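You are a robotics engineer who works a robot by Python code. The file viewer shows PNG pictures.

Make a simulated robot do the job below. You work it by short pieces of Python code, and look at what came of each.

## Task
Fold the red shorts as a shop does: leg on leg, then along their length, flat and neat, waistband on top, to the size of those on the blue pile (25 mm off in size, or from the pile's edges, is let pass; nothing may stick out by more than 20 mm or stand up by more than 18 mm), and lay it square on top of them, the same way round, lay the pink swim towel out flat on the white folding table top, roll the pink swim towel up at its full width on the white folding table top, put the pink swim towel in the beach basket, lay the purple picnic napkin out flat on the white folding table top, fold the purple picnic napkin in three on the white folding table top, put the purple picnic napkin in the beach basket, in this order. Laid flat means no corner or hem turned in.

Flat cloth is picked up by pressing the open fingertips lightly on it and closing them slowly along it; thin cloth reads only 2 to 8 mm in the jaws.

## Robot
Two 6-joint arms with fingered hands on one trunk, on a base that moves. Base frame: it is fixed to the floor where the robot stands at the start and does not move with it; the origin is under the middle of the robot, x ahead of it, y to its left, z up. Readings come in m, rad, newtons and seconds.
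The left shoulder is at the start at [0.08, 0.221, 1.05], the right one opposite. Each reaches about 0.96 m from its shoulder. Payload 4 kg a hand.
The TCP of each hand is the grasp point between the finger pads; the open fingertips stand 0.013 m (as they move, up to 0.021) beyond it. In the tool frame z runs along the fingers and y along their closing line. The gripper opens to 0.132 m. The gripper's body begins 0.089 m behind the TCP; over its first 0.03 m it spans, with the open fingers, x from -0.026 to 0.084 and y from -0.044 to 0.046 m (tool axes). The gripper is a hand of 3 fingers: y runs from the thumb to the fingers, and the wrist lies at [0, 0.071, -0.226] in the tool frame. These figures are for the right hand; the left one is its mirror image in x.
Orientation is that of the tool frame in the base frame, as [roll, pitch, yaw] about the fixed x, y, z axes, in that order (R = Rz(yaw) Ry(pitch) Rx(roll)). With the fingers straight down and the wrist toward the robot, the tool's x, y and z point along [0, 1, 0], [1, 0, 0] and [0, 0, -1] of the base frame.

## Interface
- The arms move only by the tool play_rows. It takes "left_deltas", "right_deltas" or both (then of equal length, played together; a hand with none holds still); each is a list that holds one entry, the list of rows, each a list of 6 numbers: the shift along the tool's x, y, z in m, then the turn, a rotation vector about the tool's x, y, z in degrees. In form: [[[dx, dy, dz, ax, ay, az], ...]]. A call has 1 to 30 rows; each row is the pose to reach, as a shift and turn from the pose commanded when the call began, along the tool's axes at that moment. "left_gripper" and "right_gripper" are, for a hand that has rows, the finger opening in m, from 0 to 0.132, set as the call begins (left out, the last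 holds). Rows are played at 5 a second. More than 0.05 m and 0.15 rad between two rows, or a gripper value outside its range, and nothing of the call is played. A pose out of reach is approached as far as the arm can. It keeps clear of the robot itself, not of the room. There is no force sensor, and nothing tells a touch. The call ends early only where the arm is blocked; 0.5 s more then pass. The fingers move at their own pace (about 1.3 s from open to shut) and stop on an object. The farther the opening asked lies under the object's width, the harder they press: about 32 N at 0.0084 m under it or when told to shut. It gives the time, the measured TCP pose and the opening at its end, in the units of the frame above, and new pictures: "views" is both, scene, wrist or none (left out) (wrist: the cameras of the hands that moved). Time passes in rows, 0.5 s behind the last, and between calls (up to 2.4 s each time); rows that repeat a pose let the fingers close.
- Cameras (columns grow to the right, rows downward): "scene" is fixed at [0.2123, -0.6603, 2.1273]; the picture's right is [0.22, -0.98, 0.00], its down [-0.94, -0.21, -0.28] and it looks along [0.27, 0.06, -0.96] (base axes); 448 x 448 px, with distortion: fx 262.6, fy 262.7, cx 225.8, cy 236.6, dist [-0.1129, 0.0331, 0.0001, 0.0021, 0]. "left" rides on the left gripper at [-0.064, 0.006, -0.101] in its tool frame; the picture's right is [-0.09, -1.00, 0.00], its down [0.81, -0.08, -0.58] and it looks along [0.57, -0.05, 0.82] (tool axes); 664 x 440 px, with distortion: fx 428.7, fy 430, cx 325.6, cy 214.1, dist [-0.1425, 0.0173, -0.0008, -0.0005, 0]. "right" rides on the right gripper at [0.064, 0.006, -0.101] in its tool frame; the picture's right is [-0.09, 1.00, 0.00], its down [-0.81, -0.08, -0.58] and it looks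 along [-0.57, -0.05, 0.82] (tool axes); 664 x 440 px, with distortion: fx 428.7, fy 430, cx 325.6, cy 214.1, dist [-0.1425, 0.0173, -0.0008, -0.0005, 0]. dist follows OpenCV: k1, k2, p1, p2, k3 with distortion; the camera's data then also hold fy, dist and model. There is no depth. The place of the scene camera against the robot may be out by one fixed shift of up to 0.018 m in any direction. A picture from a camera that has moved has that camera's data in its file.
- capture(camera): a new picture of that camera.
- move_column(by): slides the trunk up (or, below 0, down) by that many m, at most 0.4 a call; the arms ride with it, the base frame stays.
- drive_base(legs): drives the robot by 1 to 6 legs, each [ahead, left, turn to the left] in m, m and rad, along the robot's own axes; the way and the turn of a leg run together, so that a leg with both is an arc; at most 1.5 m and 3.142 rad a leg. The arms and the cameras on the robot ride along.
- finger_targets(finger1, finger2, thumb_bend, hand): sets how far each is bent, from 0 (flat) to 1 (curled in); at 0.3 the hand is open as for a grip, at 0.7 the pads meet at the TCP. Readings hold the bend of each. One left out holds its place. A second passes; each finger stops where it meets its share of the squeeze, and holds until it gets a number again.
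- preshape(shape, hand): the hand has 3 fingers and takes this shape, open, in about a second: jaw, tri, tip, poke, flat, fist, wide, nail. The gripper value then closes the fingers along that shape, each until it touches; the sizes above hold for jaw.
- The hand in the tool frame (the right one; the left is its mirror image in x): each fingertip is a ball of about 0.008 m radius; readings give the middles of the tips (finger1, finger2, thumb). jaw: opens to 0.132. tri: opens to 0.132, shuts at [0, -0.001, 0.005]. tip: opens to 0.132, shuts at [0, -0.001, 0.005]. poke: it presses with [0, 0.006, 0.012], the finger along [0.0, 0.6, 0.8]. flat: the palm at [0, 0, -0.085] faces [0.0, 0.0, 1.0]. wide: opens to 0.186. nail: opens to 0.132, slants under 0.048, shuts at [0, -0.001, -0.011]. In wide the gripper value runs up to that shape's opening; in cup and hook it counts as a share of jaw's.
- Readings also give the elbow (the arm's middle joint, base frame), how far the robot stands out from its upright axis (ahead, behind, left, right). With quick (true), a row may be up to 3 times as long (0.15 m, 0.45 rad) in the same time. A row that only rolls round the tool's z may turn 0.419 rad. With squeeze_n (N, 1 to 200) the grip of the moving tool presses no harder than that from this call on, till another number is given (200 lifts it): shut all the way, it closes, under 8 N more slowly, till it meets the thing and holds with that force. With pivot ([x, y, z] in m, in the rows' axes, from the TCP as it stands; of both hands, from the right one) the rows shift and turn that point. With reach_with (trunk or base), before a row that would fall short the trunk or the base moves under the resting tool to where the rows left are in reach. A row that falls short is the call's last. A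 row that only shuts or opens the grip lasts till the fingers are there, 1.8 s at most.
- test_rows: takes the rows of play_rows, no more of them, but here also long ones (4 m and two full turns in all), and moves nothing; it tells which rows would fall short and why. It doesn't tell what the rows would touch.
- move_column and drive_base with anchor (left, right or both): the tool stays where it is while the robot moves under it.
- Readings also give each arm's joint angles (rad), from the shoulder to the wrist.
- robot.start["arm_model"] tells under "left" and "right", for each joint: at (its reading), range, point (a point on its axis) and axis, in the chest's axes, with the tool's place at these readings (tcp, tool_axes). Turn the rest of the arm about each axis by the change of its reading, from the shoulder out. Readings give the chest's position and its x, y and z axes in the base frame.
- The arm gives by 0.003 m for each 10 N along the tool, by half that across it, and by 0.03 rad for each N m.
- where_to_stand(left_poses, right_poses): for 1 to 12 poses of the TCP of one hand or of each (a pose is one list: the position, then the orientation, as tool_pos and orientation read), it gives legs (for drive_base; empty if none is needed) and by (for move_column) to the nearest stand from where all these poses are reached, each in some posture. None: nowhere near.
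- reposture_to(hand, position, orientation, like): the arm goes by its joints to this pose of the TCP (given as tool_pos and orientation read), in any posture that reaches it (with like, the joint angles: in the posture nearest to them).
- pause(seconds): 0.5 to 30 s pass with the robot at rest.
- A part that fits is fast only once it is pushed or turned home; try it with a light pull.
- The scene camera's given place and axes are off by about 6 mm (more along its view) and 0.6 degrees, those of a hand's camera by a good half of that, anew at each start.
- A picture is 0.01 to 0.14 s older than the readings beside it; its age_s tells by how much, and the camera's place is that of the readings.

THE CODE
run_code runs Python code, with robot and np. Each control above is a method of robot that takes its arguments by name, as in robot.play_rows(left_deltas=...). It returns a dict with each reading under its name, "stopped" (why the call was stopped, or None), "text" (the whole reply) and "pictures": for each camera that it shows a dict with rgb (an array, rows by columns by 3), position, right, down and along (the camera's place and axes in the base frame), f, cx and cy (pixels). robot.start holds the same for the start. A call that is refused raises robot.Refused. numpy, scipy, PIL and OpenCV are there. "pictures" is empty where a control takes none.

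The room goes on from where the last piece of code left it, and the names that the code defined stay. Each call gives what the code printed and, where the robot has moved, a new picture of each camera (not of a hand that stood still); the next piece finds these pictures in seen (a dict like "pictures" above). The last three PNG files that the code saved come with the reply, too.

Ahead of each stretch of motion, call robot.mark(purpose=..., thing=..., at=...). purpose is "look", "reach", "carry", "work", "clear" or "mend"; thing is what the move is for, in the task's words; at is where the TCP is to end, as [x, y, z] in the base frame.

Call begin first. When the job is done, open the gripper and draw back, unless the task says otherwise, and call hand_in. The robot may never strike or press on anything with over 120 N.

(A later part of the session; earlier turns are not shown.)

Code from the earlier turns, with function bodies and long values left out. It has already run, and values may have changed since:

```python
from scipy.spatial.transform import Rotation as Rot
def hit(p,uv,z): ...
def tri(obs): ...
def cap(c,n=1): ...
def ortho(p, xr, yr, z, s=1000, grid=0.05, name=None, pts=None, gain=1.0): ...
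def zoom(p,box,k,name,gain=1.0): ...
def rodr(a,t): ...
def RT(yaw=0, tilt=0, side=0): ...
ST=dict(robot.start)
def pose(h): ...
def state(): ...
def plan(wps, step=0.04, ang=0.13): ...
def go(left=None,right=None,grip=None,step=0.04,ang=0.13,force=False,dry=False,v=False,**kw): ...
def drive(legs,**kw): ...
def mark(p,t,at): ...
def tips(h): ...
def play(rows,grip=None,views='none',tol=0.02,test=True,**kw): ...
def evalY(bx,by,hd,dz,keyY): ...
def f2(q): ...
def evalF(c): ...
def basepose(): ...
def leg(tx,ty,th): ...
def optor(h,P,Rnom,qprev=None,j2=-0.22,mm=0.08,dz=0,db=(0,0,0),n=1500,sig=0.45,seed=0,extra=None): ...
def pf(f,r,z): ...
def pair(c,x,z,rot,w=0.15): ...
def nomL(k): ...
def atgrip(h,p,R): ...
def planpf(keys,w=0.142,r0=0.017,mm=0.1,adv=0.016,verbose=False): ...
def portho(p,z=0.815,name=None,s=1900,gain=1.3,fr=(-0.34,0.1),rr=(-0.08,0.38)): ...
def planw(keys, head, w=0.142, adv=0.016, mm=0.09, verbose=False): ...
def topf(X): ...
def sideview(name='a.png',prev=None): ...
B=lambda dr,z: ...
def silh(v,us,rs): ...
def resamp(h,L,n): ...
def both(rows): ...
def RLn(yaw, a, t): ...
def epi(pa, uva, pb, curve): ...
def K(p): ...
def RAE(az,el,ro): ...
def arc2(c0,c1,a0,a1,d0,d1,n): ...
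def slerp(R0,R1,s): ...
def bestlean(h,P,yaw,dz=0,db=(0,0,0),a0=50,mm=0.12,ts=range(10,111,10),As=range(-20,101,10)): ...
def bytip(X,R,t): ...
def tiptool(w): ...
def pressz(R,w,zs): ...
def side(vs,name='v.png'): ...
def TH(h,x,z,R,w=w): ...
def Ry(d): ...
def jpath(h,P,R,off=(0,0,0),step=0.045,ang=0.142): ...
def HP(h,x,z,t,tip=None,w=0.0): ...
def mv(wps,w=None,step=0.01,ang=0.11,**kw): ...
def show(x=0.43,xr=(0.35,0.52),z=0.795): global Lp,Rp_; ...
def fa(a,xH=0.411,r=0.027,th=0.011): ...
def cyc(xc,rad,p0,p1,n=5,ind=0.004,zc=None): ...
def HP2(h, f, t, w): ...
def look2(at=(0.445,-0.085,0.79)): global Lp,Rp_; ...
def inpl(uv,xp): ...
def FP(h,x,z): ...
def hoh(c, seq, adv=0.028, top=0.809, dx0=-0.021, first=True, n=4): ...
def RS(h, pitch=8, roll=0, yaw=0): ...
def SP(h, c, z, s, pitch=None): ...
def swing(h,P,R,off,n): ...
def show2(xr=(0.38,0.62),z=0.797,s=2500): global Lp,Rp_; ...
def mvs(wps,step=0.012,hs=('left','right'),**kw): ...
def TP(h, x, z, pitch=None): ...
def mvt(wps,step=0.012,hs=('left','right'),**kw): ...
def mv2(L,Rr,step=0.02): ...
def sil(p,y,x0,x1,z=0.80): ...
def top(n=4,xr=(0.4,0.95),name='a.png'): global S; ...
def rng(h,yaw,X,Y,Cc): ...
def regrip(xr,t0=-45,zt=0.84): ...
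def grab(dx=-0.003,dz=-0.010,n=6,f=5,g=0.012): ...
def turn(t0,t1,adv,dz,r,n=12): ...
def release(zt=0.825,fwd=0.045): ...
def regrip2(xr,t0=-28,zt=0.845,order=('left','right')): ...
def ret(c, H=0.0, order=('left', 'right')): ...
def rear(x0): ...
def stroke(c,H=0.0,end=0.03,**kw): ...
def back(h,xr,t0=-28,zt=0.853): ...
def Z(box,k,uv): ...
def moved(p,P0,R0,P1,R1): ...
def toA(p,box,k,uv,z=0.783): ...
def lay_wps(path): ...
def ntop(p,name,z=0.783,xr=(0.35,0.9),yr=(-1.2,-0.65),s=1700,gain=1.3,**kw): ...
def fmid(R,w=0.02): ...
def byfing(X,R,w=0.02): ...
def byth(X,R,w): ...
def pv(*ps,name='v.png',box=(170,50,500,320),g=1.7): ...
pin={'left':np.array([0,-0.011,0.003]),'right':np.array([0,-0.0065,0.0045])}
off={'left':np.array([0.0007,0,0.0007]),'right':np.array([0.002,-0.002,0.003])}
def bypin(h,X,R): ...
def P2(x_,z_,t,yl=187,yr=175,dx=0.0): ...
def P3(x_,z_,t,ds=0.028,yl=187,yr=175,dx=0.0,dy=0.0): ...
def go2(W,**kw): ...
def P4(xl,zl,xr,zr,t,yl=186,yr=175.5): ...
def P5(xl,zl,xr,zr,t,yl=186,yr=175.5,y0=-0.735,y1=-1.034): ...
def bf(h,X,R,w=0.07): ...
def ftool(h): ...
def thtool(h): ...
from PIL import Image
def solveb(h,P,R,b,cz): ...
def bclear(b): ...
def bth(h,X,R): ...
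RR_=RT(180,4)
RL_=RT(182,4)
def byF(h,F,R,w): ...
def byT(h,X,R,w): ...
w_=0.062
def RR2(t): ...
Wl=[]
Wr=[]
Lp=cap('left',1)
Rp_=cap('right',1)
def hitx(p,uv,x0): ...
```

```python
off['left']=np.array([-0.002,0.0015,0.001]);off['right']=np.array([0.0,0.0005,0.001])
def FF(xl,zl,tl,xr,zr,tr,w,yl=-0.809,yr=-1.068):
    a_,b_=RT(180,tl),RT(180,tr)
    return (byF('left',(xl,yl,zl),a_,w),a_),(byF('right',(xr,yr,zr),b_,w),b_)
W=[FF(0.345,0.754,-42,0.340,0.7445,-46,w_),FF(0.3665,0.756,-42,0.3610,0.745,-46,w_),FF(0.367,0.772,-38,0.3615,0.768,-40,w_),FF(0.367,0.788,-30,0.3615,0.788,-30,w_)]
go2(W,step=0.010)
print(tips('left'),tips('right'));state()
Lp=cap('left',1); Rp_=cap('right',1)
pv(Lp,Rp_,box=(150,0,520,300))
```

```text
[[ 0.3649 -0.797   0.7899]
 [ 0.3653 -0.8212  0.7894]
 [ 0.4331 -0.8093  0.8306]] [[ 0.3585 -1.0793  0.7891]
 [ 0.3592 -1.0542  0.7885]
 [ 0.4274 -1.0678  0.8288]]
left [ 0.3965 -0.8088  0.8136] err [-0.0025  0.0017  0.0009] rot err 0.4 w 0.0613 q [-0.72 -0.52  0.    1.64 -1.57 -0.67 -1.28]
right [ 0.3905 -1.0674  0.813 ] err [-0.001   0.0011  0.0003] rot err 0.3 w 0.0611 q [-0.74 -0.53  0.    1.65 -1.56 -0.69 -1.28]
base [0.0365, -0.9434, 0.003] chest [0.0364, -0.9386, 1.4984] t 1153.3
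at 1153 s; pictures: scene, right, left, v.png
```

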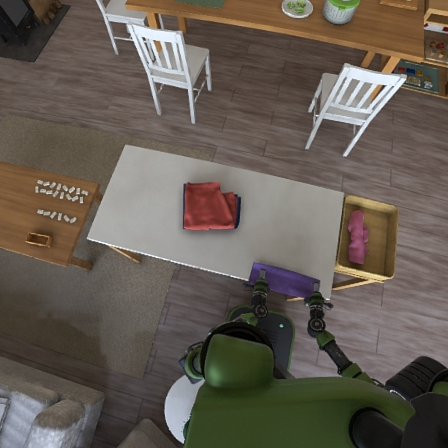

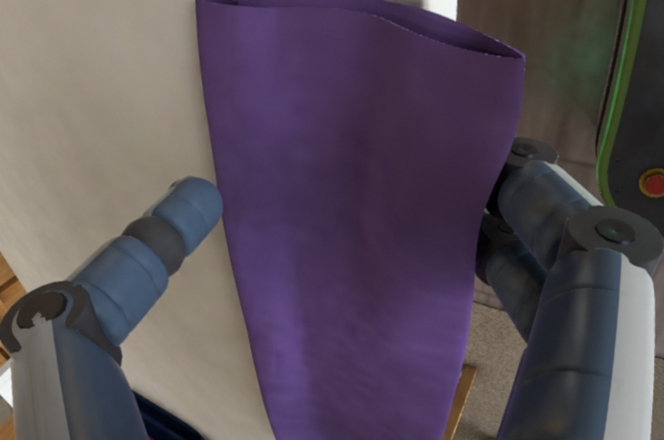

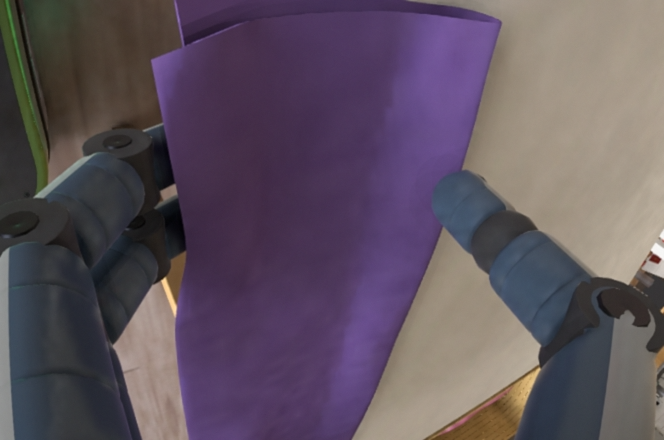

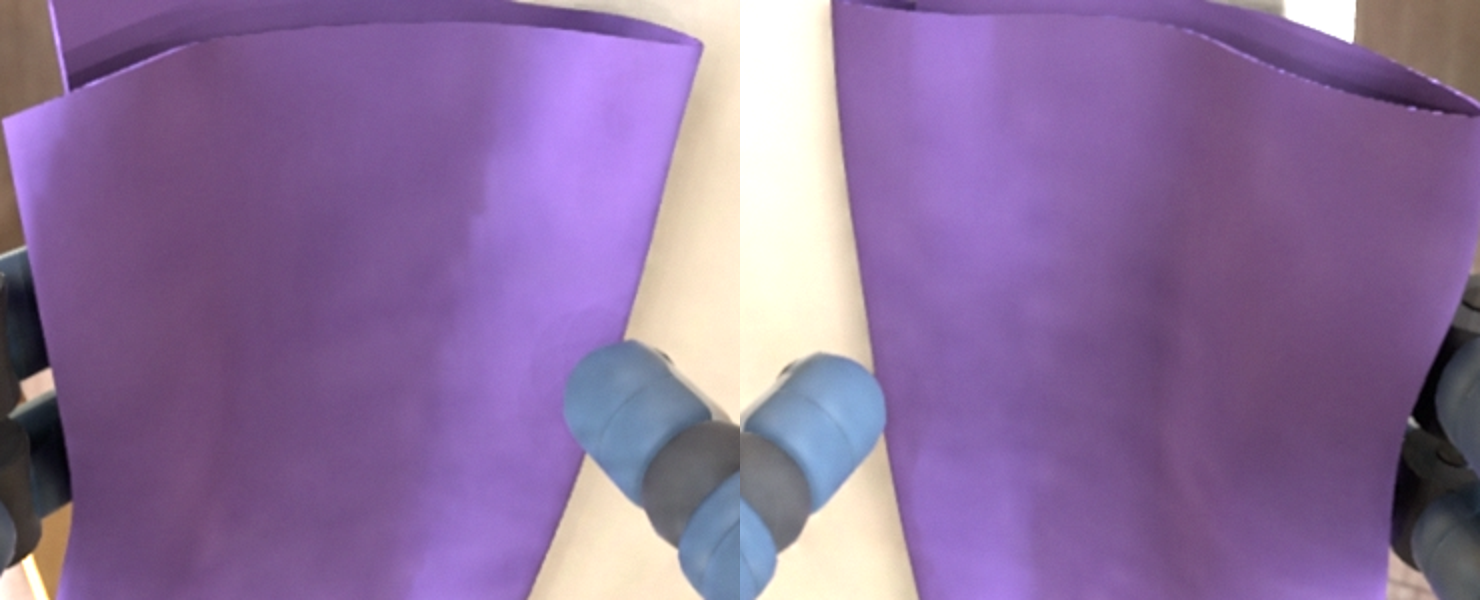

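```python
w2=0.028
W=[FF(0.3765,0.7925,-33,0.362,0.790,-33,w2)]
rows=plan({'left':[W[0][0]],'right':[W[0][1]]},0.008,0.13)
play(rows,{'left':w2,'right':w2})
print(tips('left'),tips('right'));state()
Lp=cap('left',1); Rp_=cap('right',1)
pv(Lp,Rp_,box=(150,0,520,300))
```

```text
[[ 0.3761 -0.7972  0.7929]
 [ 0.3764 -0.8205  0.7932]
 [ 0.4133 -0.8087  0.8186]] [[ 0.3596 -1.0799  0.7899]
 [ 0.3592 -1.056   0.7908]
 [ 0.3966 -1.0683  0.8157]]
left [ 0.3921 -0.8089  0.809 ] err [-0.0011  0.0016  0.0001] rot err 0.3 w 0.0295 q [-0.77 -0.52  0.    1.61 -1.67 -0.73 -1.16]
right [ 0.3757 -1.0679  0.8069] err [-0.001   0.0006  0.0005] rot err 0.3 w 0.0293 q [-0.88 -0.54  0.    1.6  -1.64 -0.83 -1.14]
base [0.0365, -0.9434, 0.003] chest [0.0363, -0.9388, 1.4984] t 1154.4
at 1155 s; pictures: scene, right, left, v.png
```

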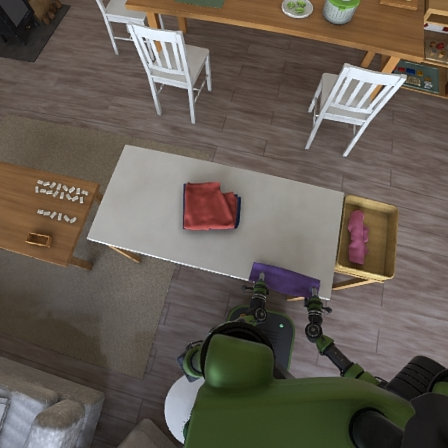

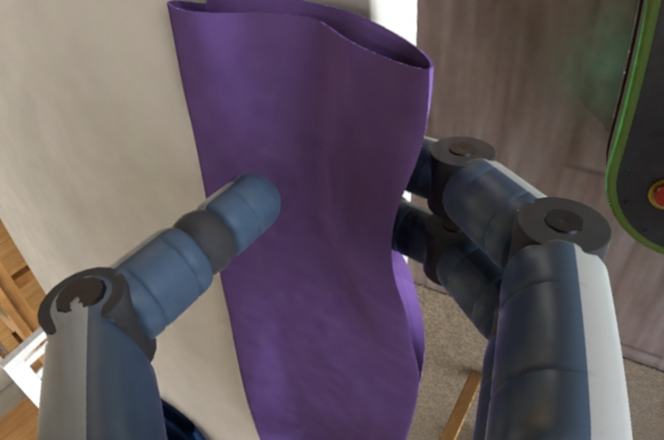

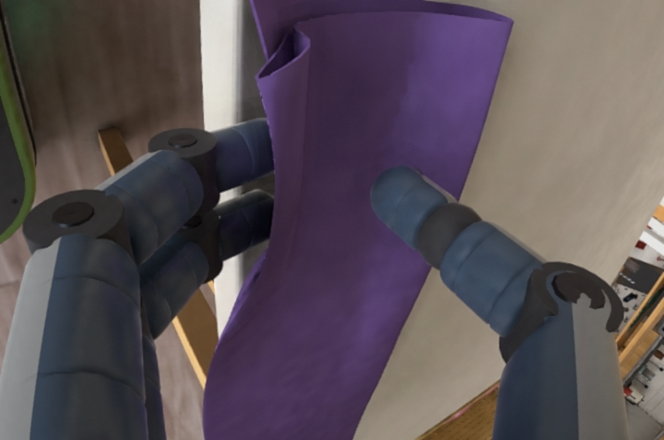

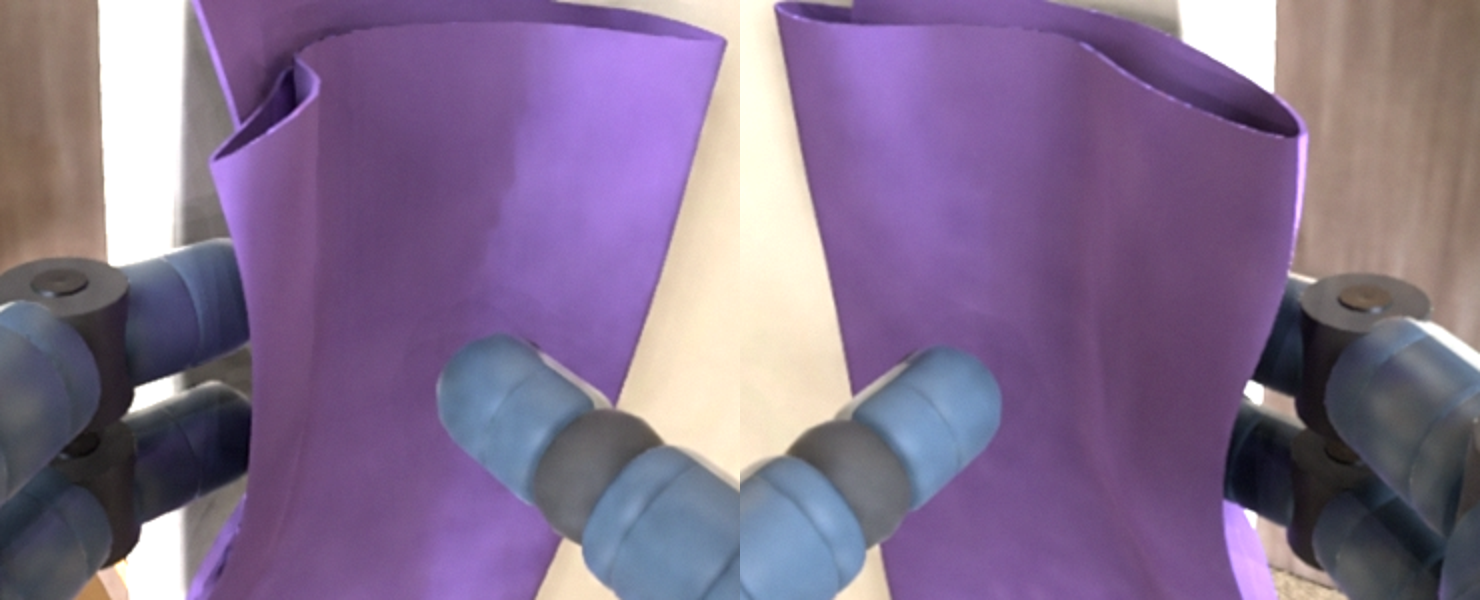

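```python
W=[FF(0.374,0.7925,-14,0.361,0.7905,-22,w2)]
go2(W,step=0.008)
W=[FF(0.373,0.7925,-14,0.362,0.7905,-22,0.004)]
rows=plan({'left':[W[0][0]]*3,'right':[W[0][1]]*3},0.005,0.13)
play(rows,{'left':0.0,'right':0.0},squeeze_n=7)
print(ST['left_fingertips'],ST['right_fingertips']);print(tips('left'),tips('right'));state()
Lp=cap('left',1); Rp_=cap('right',1)
pv(Lp,Rp_,box=(150,0,520,300))
```

```text
[[-0.012, 0.007, 0.0072], [0.0117, 0.0074, 0.0059], [0.0007, -0.0089, 0.005]] [[0.0121, 0.0062, 0.0061], [-0.0117, 0.0054, 0.0069], [0.0004, -0.0107, 0.0051]]
[[ 0.3779 -0.7972  0.7917]
 [ 0.3772 -0.8209  0.7927]
 [ 0.3927 -0.8099  0.7976]] [[ 0.3657 -1.0795  0.7908]
 [ 0.3667 -1.0557  0.7904]
 [ 0.3809 -1.0678  0.7981]]
left [ 0.3829 -0.8092  0.8003] err [-0.0002  0.0013  0.0009] rot err 0.2 w 0.0 q [-0.57 -0.49  0.    1.73 -0.92 -0.58 -1.95]
right [ 0.3691 -1.0674  0.7988] err [0.0001 0.0011 0.0004] rot err 0.4 w 0.0 q [-0.74 -0.54  0.    1.68 -1.32 -0.66 -1.48]
base [0.0365, -0.9434, 0.003] chest [0.0363, -0.9388, 1.4984] t 1158.1
at 1159 s; pictures: scene, right, left, v.png
```

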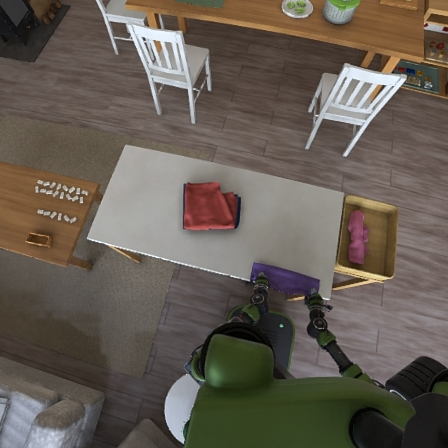

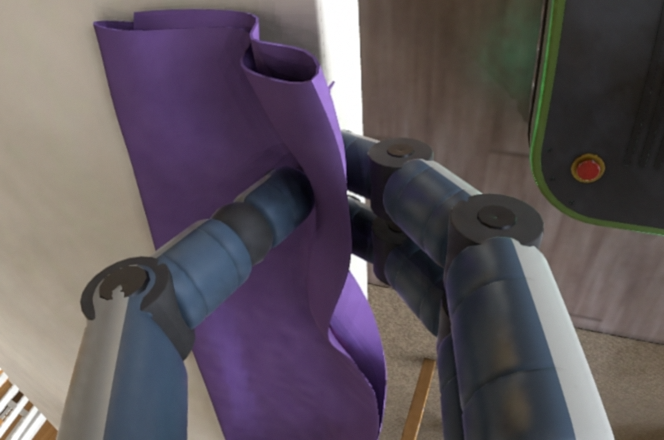

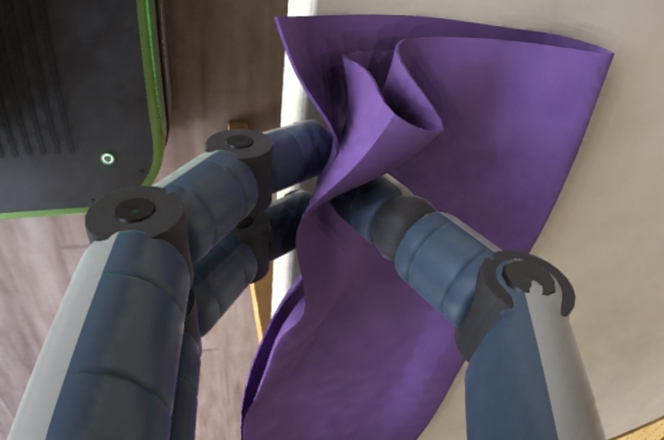

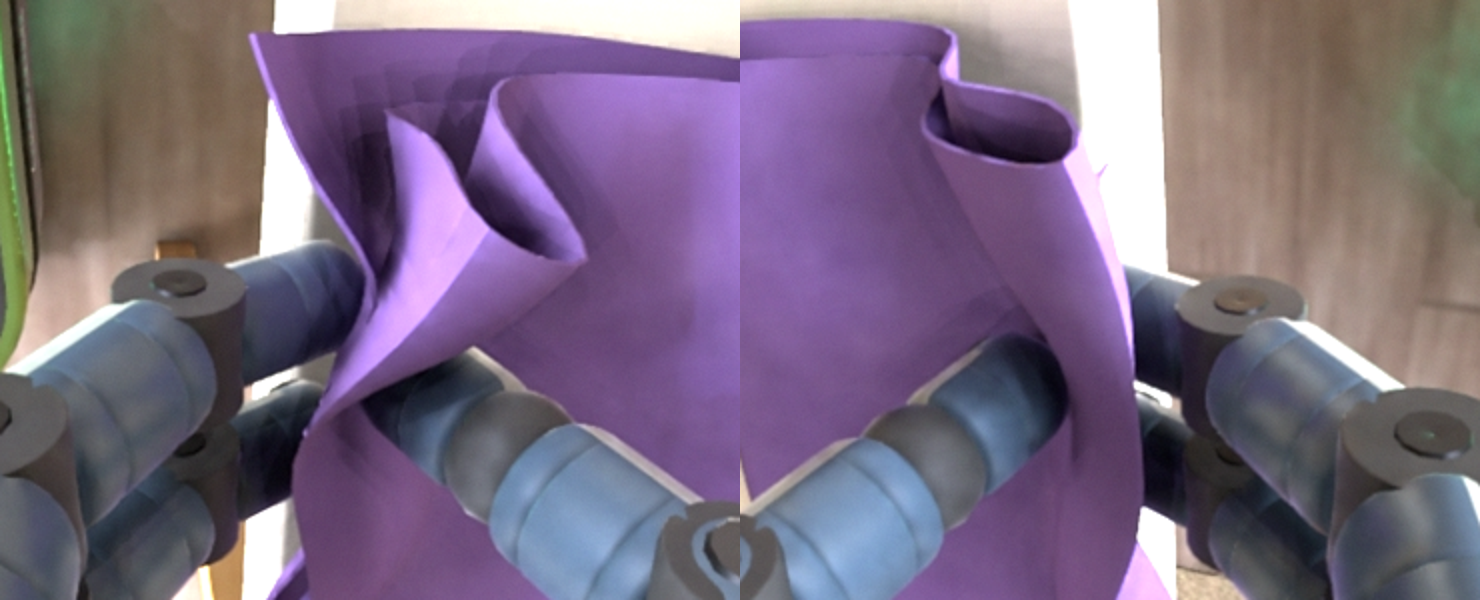

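```python
mark('carry','purple picnic napkin',[0.42,-0.81,0.93])
pin['left']=np.array([0,-0.001,0.006]);pin['right']=np.array([0,-0.0025,0.006])
off['left']=np.array([-0.0005,0.0015,0.001]);off['right']=np.array([0.0,0.001,0.0005])
def PP(xl,zl,tl,xr,zr,tr,yl=-0.809,yr=-1.068):
    a_,b_=RT(180,tl),RT(180,tr)
    return (bypin('left',(xl,yl,zl),a_),a_),(bypin('right',(xr,yr,zr),b_),b_)
W=[PP(0.385,0.800,-14,0.374,0.800,-21),PP(0.389,0.825,-12,0.379,0.822,-17),PP(0.400,0.850,-10,0.392,0.846,-12)]
go2(W,step=0.008,grip={'left':0.0,'right':0.0},squeeze_n=14)
print(ST['left_fingertips'],ST['right_fingertips']);state()
Lp=cap('left',1); Rp_=cap('right',1)
pv(Lp,Rp_,box=(150,0,520,300))
```

```text
[[-0.0121, 0.007, 0.0056], [0.0123, 0.0068, 0.0065], [0.0, -0.0068, 0.0048]] [[0.0121, 0.0048, 0.0076], [-0.0117, 0.0044, 0.0066], [-0.0008, -0.0104, 0.0053]]
left [ 0.3973 -0.8078  0.855 ] err [-0.0012  0.0027  0.0003] rot err 0.1 w 0.0 q [-0.48 -0.48  0.    1.92 -0.58 -0.71 -2.36]
right [ 0.388  -1.069   0.8516] err [-0.0003  0.      0.0008] rot err 0.2 w 0.0 q [-0.53 -0.52  0.    1.92 -0.68 -0.69 -2.23]
base [0.0365, -0.9434, 0.003] chest [0.0365, -0.9387, 1.4984] t 1161.3
at 1161 s; pictures: scene, right, left, v.png
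```

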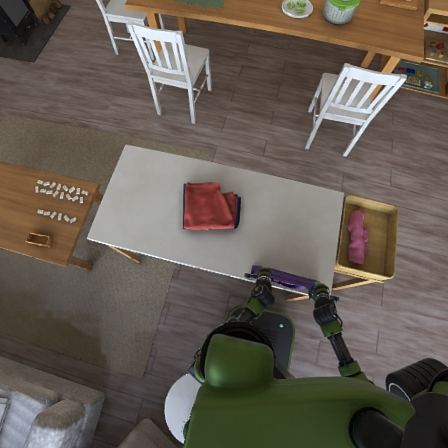

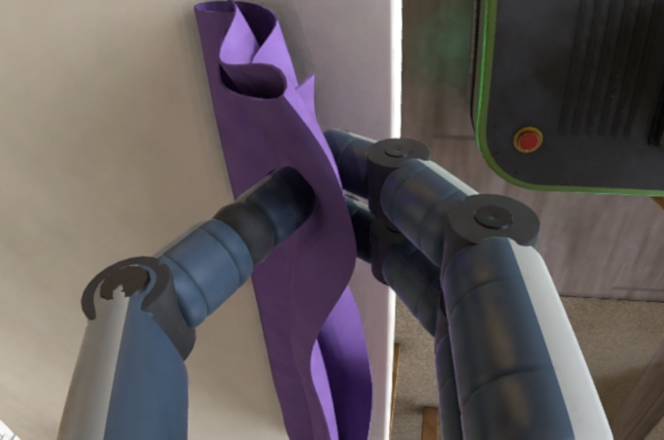

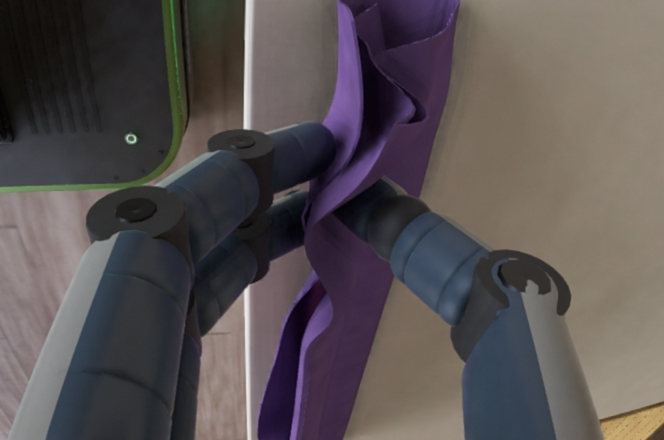

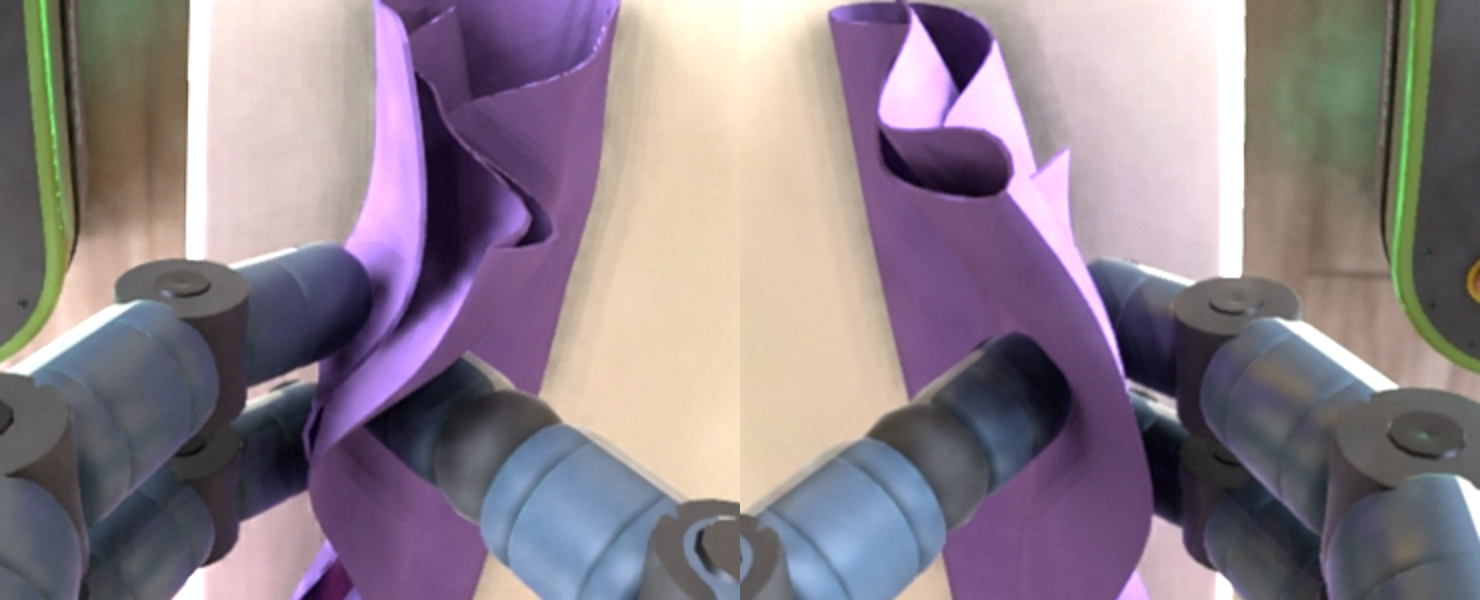

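```python
W=[PP(0.412,0.885,-5,0.408,0.882,-6,-0.8085,-1.069),PP(0.420,0.935,0,0.419,0.933,0,-0.808,-1.0695)]
go2(W,step=0.016)
print(ST['left_fingertips'],ST['right_fingertips']);state()
def legs_from(b0,pts):
    out=[];b=np.array(b0,float);path=[]
    for tx,ty,th in pts:
        d=rodr([0,0,1],-b[2])[:2,:2]@np.array([tx-b[0],ty-b[1]]);t=th-b[2]
        Vf=lambda t:np.array([[np.sin(t),-(1-np.cos(t))],[1-np.cos(t),np.sin(t)]])/t if abs(t)>1e-6 else np.eye(2)
        d=np.linalg.solve(Vf(t),d);out.append([float(d[0]),float(d[1]),float(t)])
        for s_ in np.linspace(0.05,1,20):
            p_=b[:2]+rodr([0,0,1],b[2])[:2,:2]@(Vf(t*s_)@(d*s_));path.append([p_[0],p_[1],b[2]+t*s_])
        b=np.array([tx,ty,th])
    return out,np.array(path)
LG,path=legs_from(basepose(),[(0.05,-1.40,np.radians(8)),(0.76,-1.87,np.radians(90))])
print(np.round(LG,3));print(np.c_[path[::2].round(2),[round(bclear(b),2) for b in path[::2]]])
Lp=cap('left',1); Rp_=cap('right',1)
```

```text
[[-0.0121, 0.007, 0.0056], [0.0121, 0.0082, 0.0055], [0.0, -0.0068, 0.0048]] [[0.0121, 0.0048, 0.0076], [-0.0121, 0.0057, 0.0069], [-0.0008, -0.0104, 0.0053]]
left [ 0.4191 -0.8072  0.9402] err [-0.0004  0.0023  0.0002] rot err 0.2 w 0.0 q [-0.37 -0.35  0.    2.13 -0.26 -1.13 -2.74]
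right [ 0.4147 -1.0701  0.9394] err [-0.0018  0.0004  0.0009] rot err 0.2 w 0.0 q [-0.37 -0.37  0.    2.14 -0.26 -1.12 -2.73]
base [0.0365, -0.9434, 0.003] chest [0.0378, -0.9385, 1.5001] t 1163.3
[[-0.02  -0.462  0.139]
 [ 0.121 -0.921  1.431]]
[[ 0.04 -0.96  0.01  0.11]
 [ 0.04 -1.01  0.02  0.1 ]
 [ 0.03 -1.05  0.04  0.1 ]
 [ 0.03 -1.1   0.05  0.09]
 [ 0.04 -1.15  0.06  0.1 ]
 [ 0.04 -1.19  0.08  0.11]
 [ 0.04 -1.24  0.09  0.12]
 [ 0.04 -1.28  0.1   0.12]
 [ 0.04 -1.33  0.12  0.12]
 [ 0.05 -1.38  0.13  0.13]
 [ 0.06 -1.44  0.21  0.14]
 [ 0.1  -1.53  0.35  0.16]
 [ 0.15 -1.61  0.5   0.18]
 [ 0.21 -1.68  0.64  0.15]
 [ 0.28 -1.74  0.78  0.13]
 [ 0.36 -1.79  0.93  0.11]
 [ 0.44 -1.83  1.07  0.1 ]
 [ 0.53 -1.86  1.21  0.1 ]
 [ 0.62 -1.87  1.36  0.1 ]
 [ 0.71 -1.87  1.5   0.11]]
at 1164 s; pictures: scene, right, left
```

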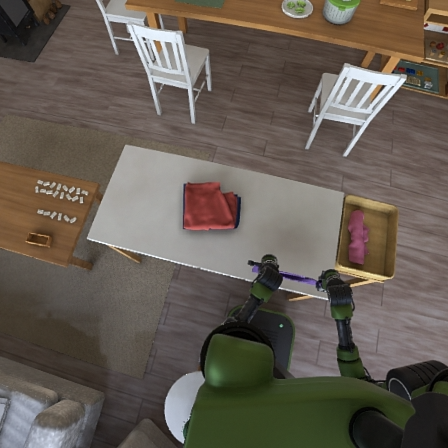

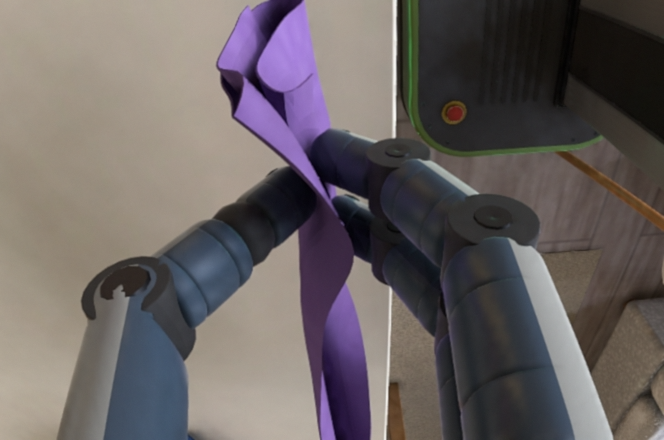

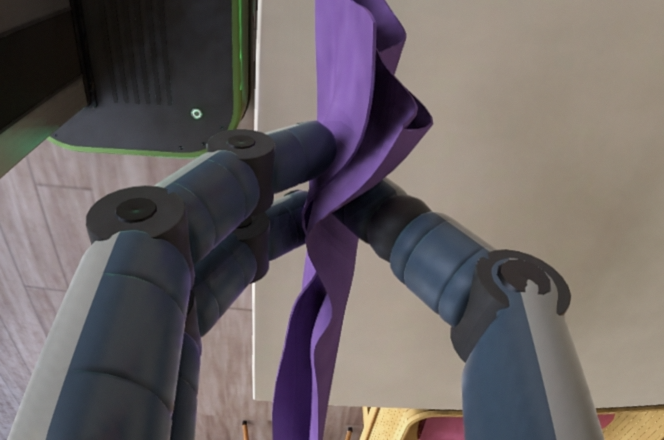

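```python
mark('carry','purple picnic napkin',[0.765,-1.49,0.935])
r=drive(LG);print(r['stopped'],r['text'][:300])
state();print(ST['left_fingertips'],ST['right_fingertips'])
Lp=cap('left',2); Rp_=cap('right',2)
Image.fromarray(Lp['rgb']).save('a.png');Image.fromarray(Rp_['rgb']).save('b.png')
```

```text
None time_s: 1171.4
left_tool_pos: [0.6359, -1.4981, 0.9398]
left_orientation: [3.139, 0.002, -0.011]
left_gripper_width: 0.0
left_shape: jaw
left_bend: [0.7, 0.7, 0.7]
left_fingertips: [[-0.0115, 0.0059, 0.0063], [0.0121, 0.0082, 0.0055], [0.0005, -0.0063, 0.0053]]
left_joint angles: [-0.37, -0.353, 0.0
left [ 0.6359 -1.4981  0.9398] err [0. 0. 0.] rot err 0.0 w 0.0 q [-0.37 -0.35  0.    2.13 -0.26 -1.13 -2.74]
right [ 0.8978 -1.5049  0.9386] err [0. 0. 0.] rot err 0.0 w 0.0 q [-0.37 -0.36  0.    2.13 -0.26 -1.12 -2.73]
base [0.7672, -1.8803, 1.562] chest [0.7634, -1.881, 1.4985] t 1171.4
[[-0.0115, 0.0059, 0.0063], [0.0121, 0.0082, 0.0055], [0.0005, -0.0063, 0.0053]] [[0.0121, 0.0048, 0.0076], [-0.0121, 0.0057, 0.0069], [-0.0003, -0.009, 0.0045]]
at 1172 s; pictures: scene, right, left, a.png, b.png
```

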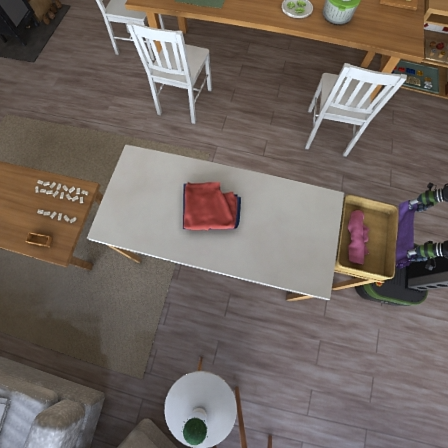

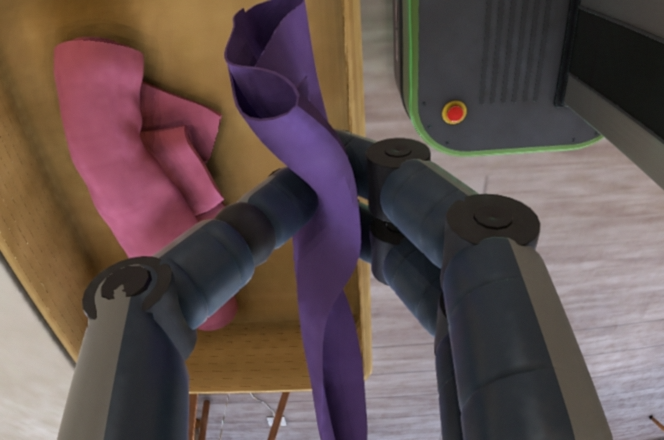

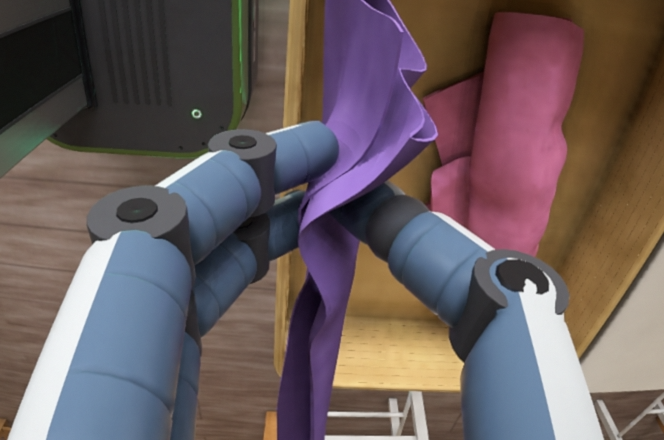

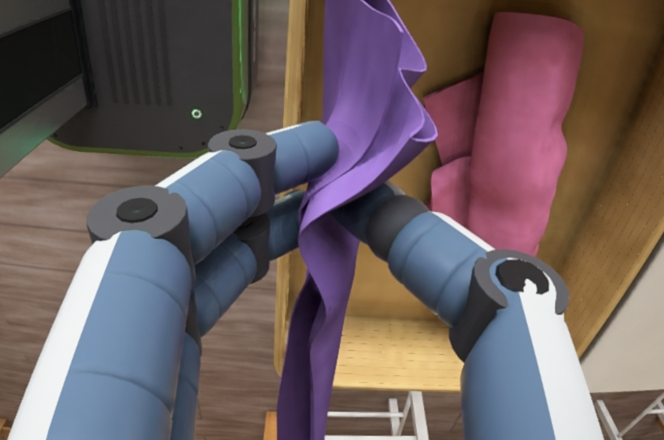

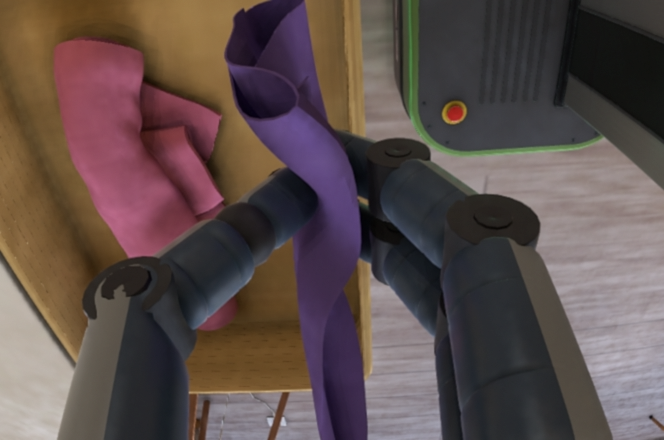

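```python
a=ortho(Lp,(0.5,1.05),(-1.6,-1.15),0.685,1700,0.02,'a.png',gain=1.3)
b=ortho(Rp_,(0.5,1.05),(-1.6,-1.15),0.685,1700,0.02,'b.png',gain=1.5)
print(Lp['position'],Rp_['position'])
print('rim L',hit(Lp,[(290,10),(305,10),(279,300),(340,385),(450,390)],0.783))
print('rim R',hit(Rp_,[(360,10),(345,10),(371,370),(200,390),(300,388)],0.783))
print('floor L',hit(Lp,[(350,318),(440,320)],0.685));print('floor R',hit(Rp_,[(240,323),(295,322)],0.685))
# towel hem corners, stereo
print(tri([(Lp,(432,172)),(Rp_,(186,128))]),tri([(Lp,(423,98)),(Rp_,(224,205))]))
S=cap('scene',4);zoom(S,(325,170,448,310),8,'c.png',1.3)
```

```text
[ 0.5716 -1.5046  1.0424] [ 0.9633 -1.5117  1.0405]
rim L [[ 0.6135 -1.522   0.783 ]
 [ 0.6129 -1.5135  0.783 ]
 [ 0.8463 -1.5231  0.783 ]
 [ 0.9709 -1.4571  0.783 ]
 [ 0.9747 -1.3356  0.783 ]]
rim R [[ 0.9203 -1.5271  0.783 ]
 [ 0.9211 -1.5187  0.783 ]
 [ 0.5847 -1.5191  0.783 ]
 [ 0.5633 -1.3325  0.783 ]
 [ 0.5598 -1.4426  0.783 ]]
floor L [[ 0.9746 -1.4419  0.685 ]
 [ 0.9709 -1.328   0.685 ]]
floor R [[ 0.5581 -1.3616  0.685 ]
 [ 0.5538 -1.4311  0.685 ]]
(array([ 0.7981, -1.357 ,  0.6252]), [array([8.3, 2.6]), array([ 9.3, -1.7])]) (array([ 0.7088, -1.3849,  0.6418]), [array([13.7,  3.9]), array([12.4, -2.1])])
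at 1176 s; pictures: a.png, b.png, c.png
```

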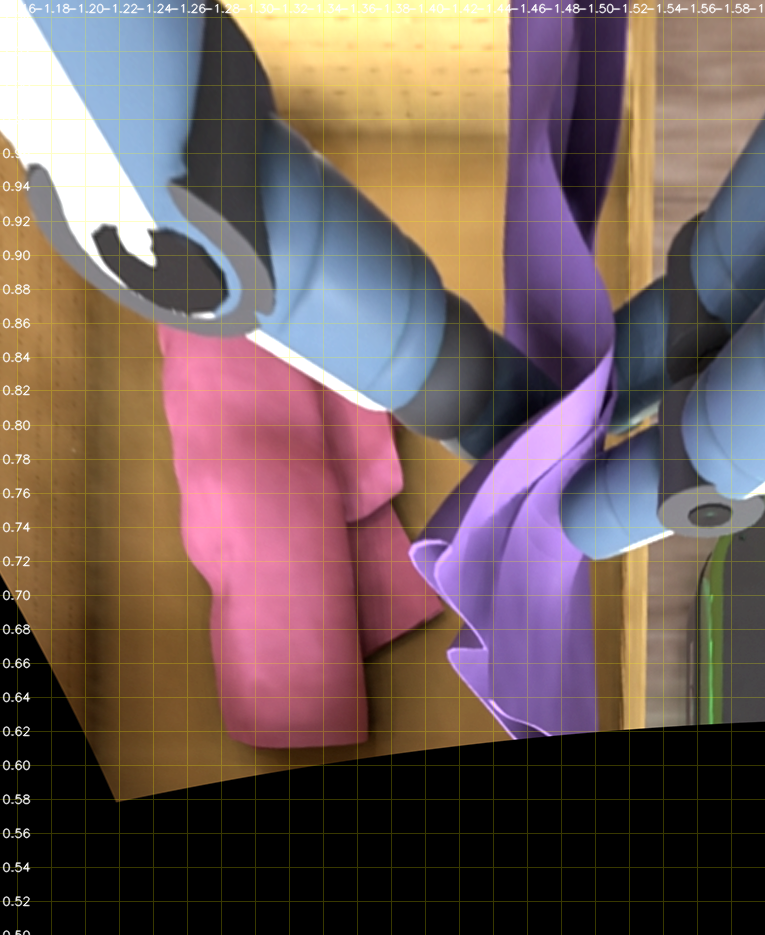

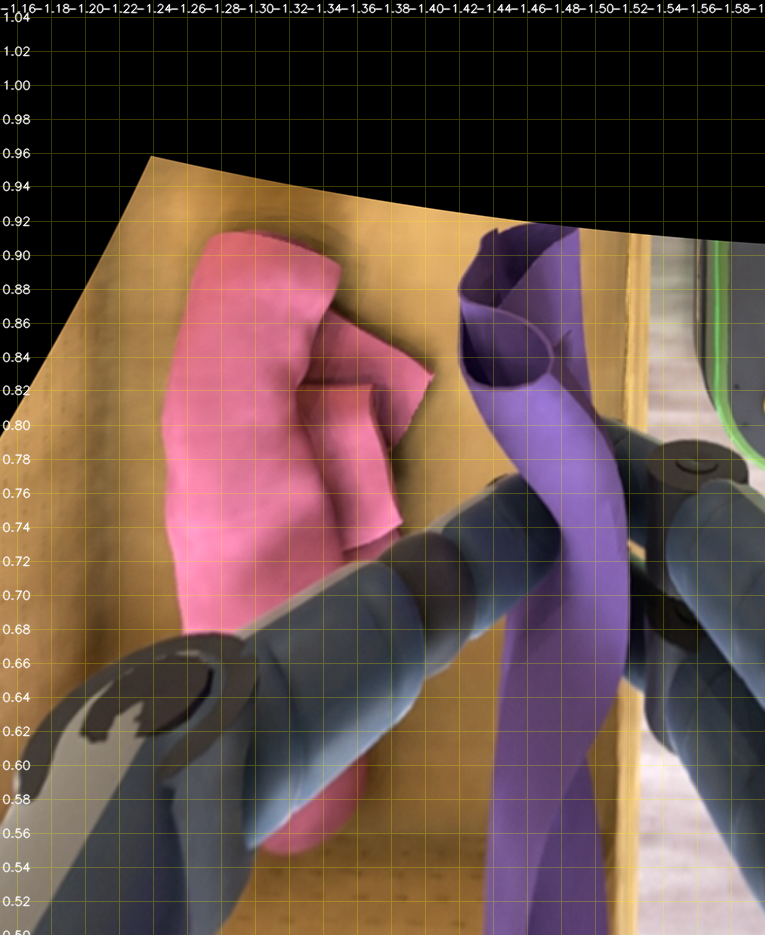

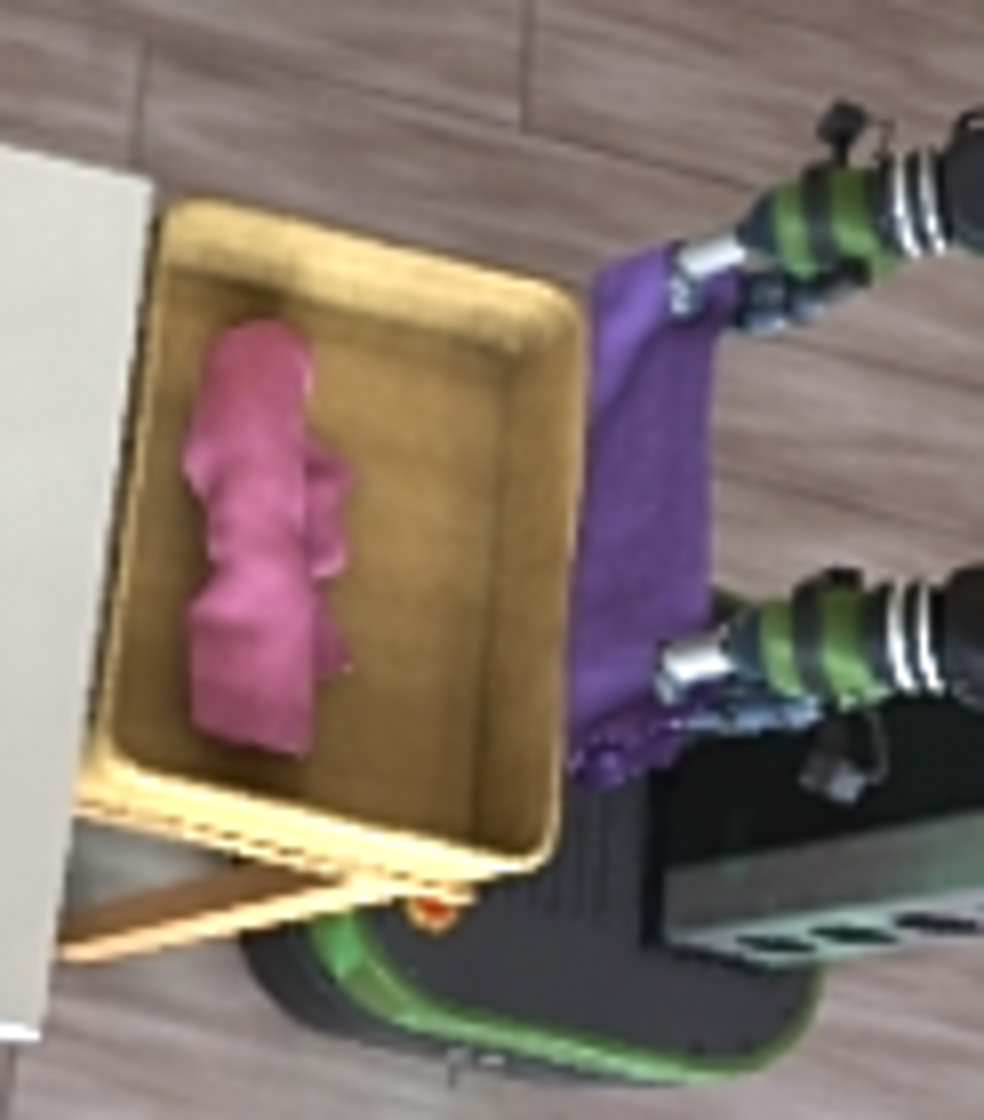

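```python
off['left']=np.zeros(3);off['right']=np.zeros(3)
def PB(y,z,t,dy=-0.005,dz=0.0,xl=0.6355,xr=0.8985):
    a_,b_=RT(269.3,t),RT(269.3,t)
    return (bypin('left',(xl,y,z),a_),a_),(bypin('right',(xr,y+dy,z+dz),b_),b_)
for h in ('left','right'):
    P_,R_=pose(h);print(h,P_+R_@pin[h],Rot.from_matrix(R_@RT(269.3,0).T).magnitude())
W0=[PB(-1.493,0.88,4),PB(-1.494,0.825,8)]
W1=[PB(-1.494,0.810,8),PB(-1.486,0.793,8),PB(-1.474,0.776,8),PB(-1.453,0.753,8),PB(-1.425,0.729,6),PB(-1.403,0.716,4)]
print(go2(W0+W1,dry=True,step=0.015))
go2(W0,step=0.02)
state()
Lp=cap('left',2); Rp_=cap('right',2)
```

```text
left [ 0.6359 -1.4971  0.9338] 0.0034942799057241813
right [ 0.8978 -1.5024  0.9326] 0.0034205818627318406
chk left n 21 margin 0.24 elbowz 1.12 jump 0.06 qend [-0.25  0.04  0.    1.13 -0.27 -0.57 -2.71]  []
chk right n 21 margin 0.25 elbowz 1.12 jump 0.06 qend [-0.26  0.03  0.    1.14 -0.28 -0.57 -2.69]  []
True
left [ 0.6367 -1.4937  0.8311] err [0.0012 0.0005 0.    ] rot err 0.3 w 0.0 q [-0.32 -0.25  0.    1.75 -0.2  -0.97 -2.76]
right [ 0.8997 -1.4999  0.8323] err [0.0012 0.0007 0.001 ] rot err 0.2 w 0.0 q [-0.33 -0.26  0.    1.76 -0.21 -0.98 -2.74]
base [0.7672, -1.8804, 1.562] chest [0.763, -1.8813, 1.4975] t 1180.0
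at 1181 s; pictures: scene, right, left
```

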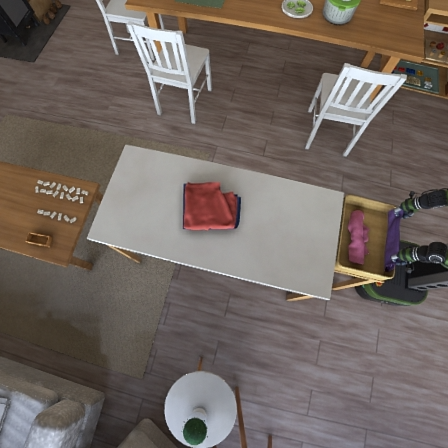

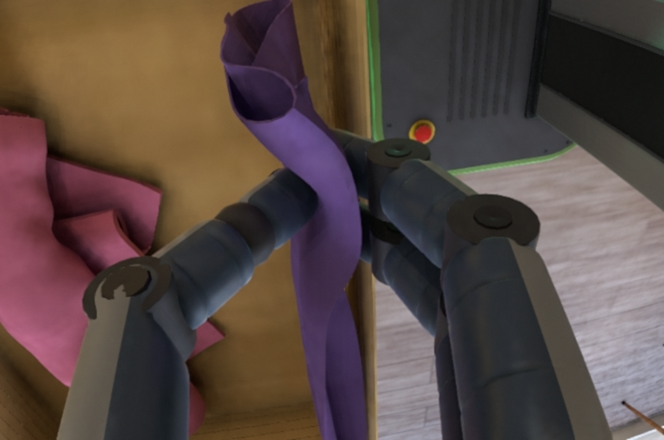

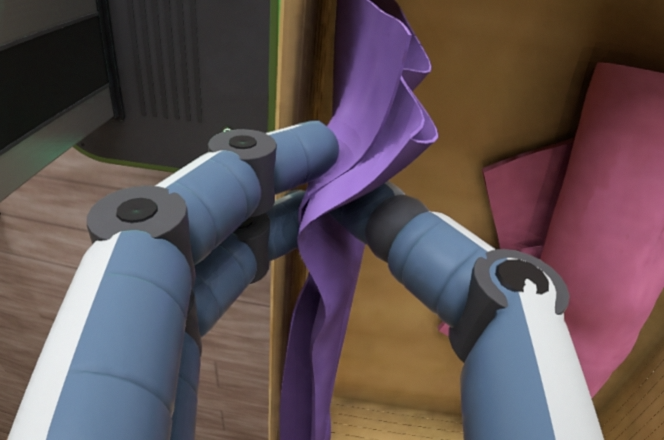

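```python
print(tri([(Lp,(484,168)),(Rp_,(224,338))]));print(tri([(Lp,(440,333)),(Rp_,(161,191))]))
a=ortho(Lp,(0.54,1.0),(-1.56,-1.24),0.70,2000,0.02,'a.png',gain=1.3)
b=ortho(Rp_,(0.54,1.0),(-1.56,-1.24),0.70,2000,0.02,'b.png',gain=1.5)
S=cap('scene',4);zoom(S,(325,170,448,310),7,'c.png',1.3)
```

```text
(array([ 0.6882, -1.4124,  0.695 ]), [array([-1.2, -0.4]), array([-0.9,  0.3])])
(array([ 0.8353, -1.4071,  0.6985]), [array([-3.4, -1.4]), array([-4.5,  1.5])])
at 1183 s; pictures: a.png, b.png, c.png
```

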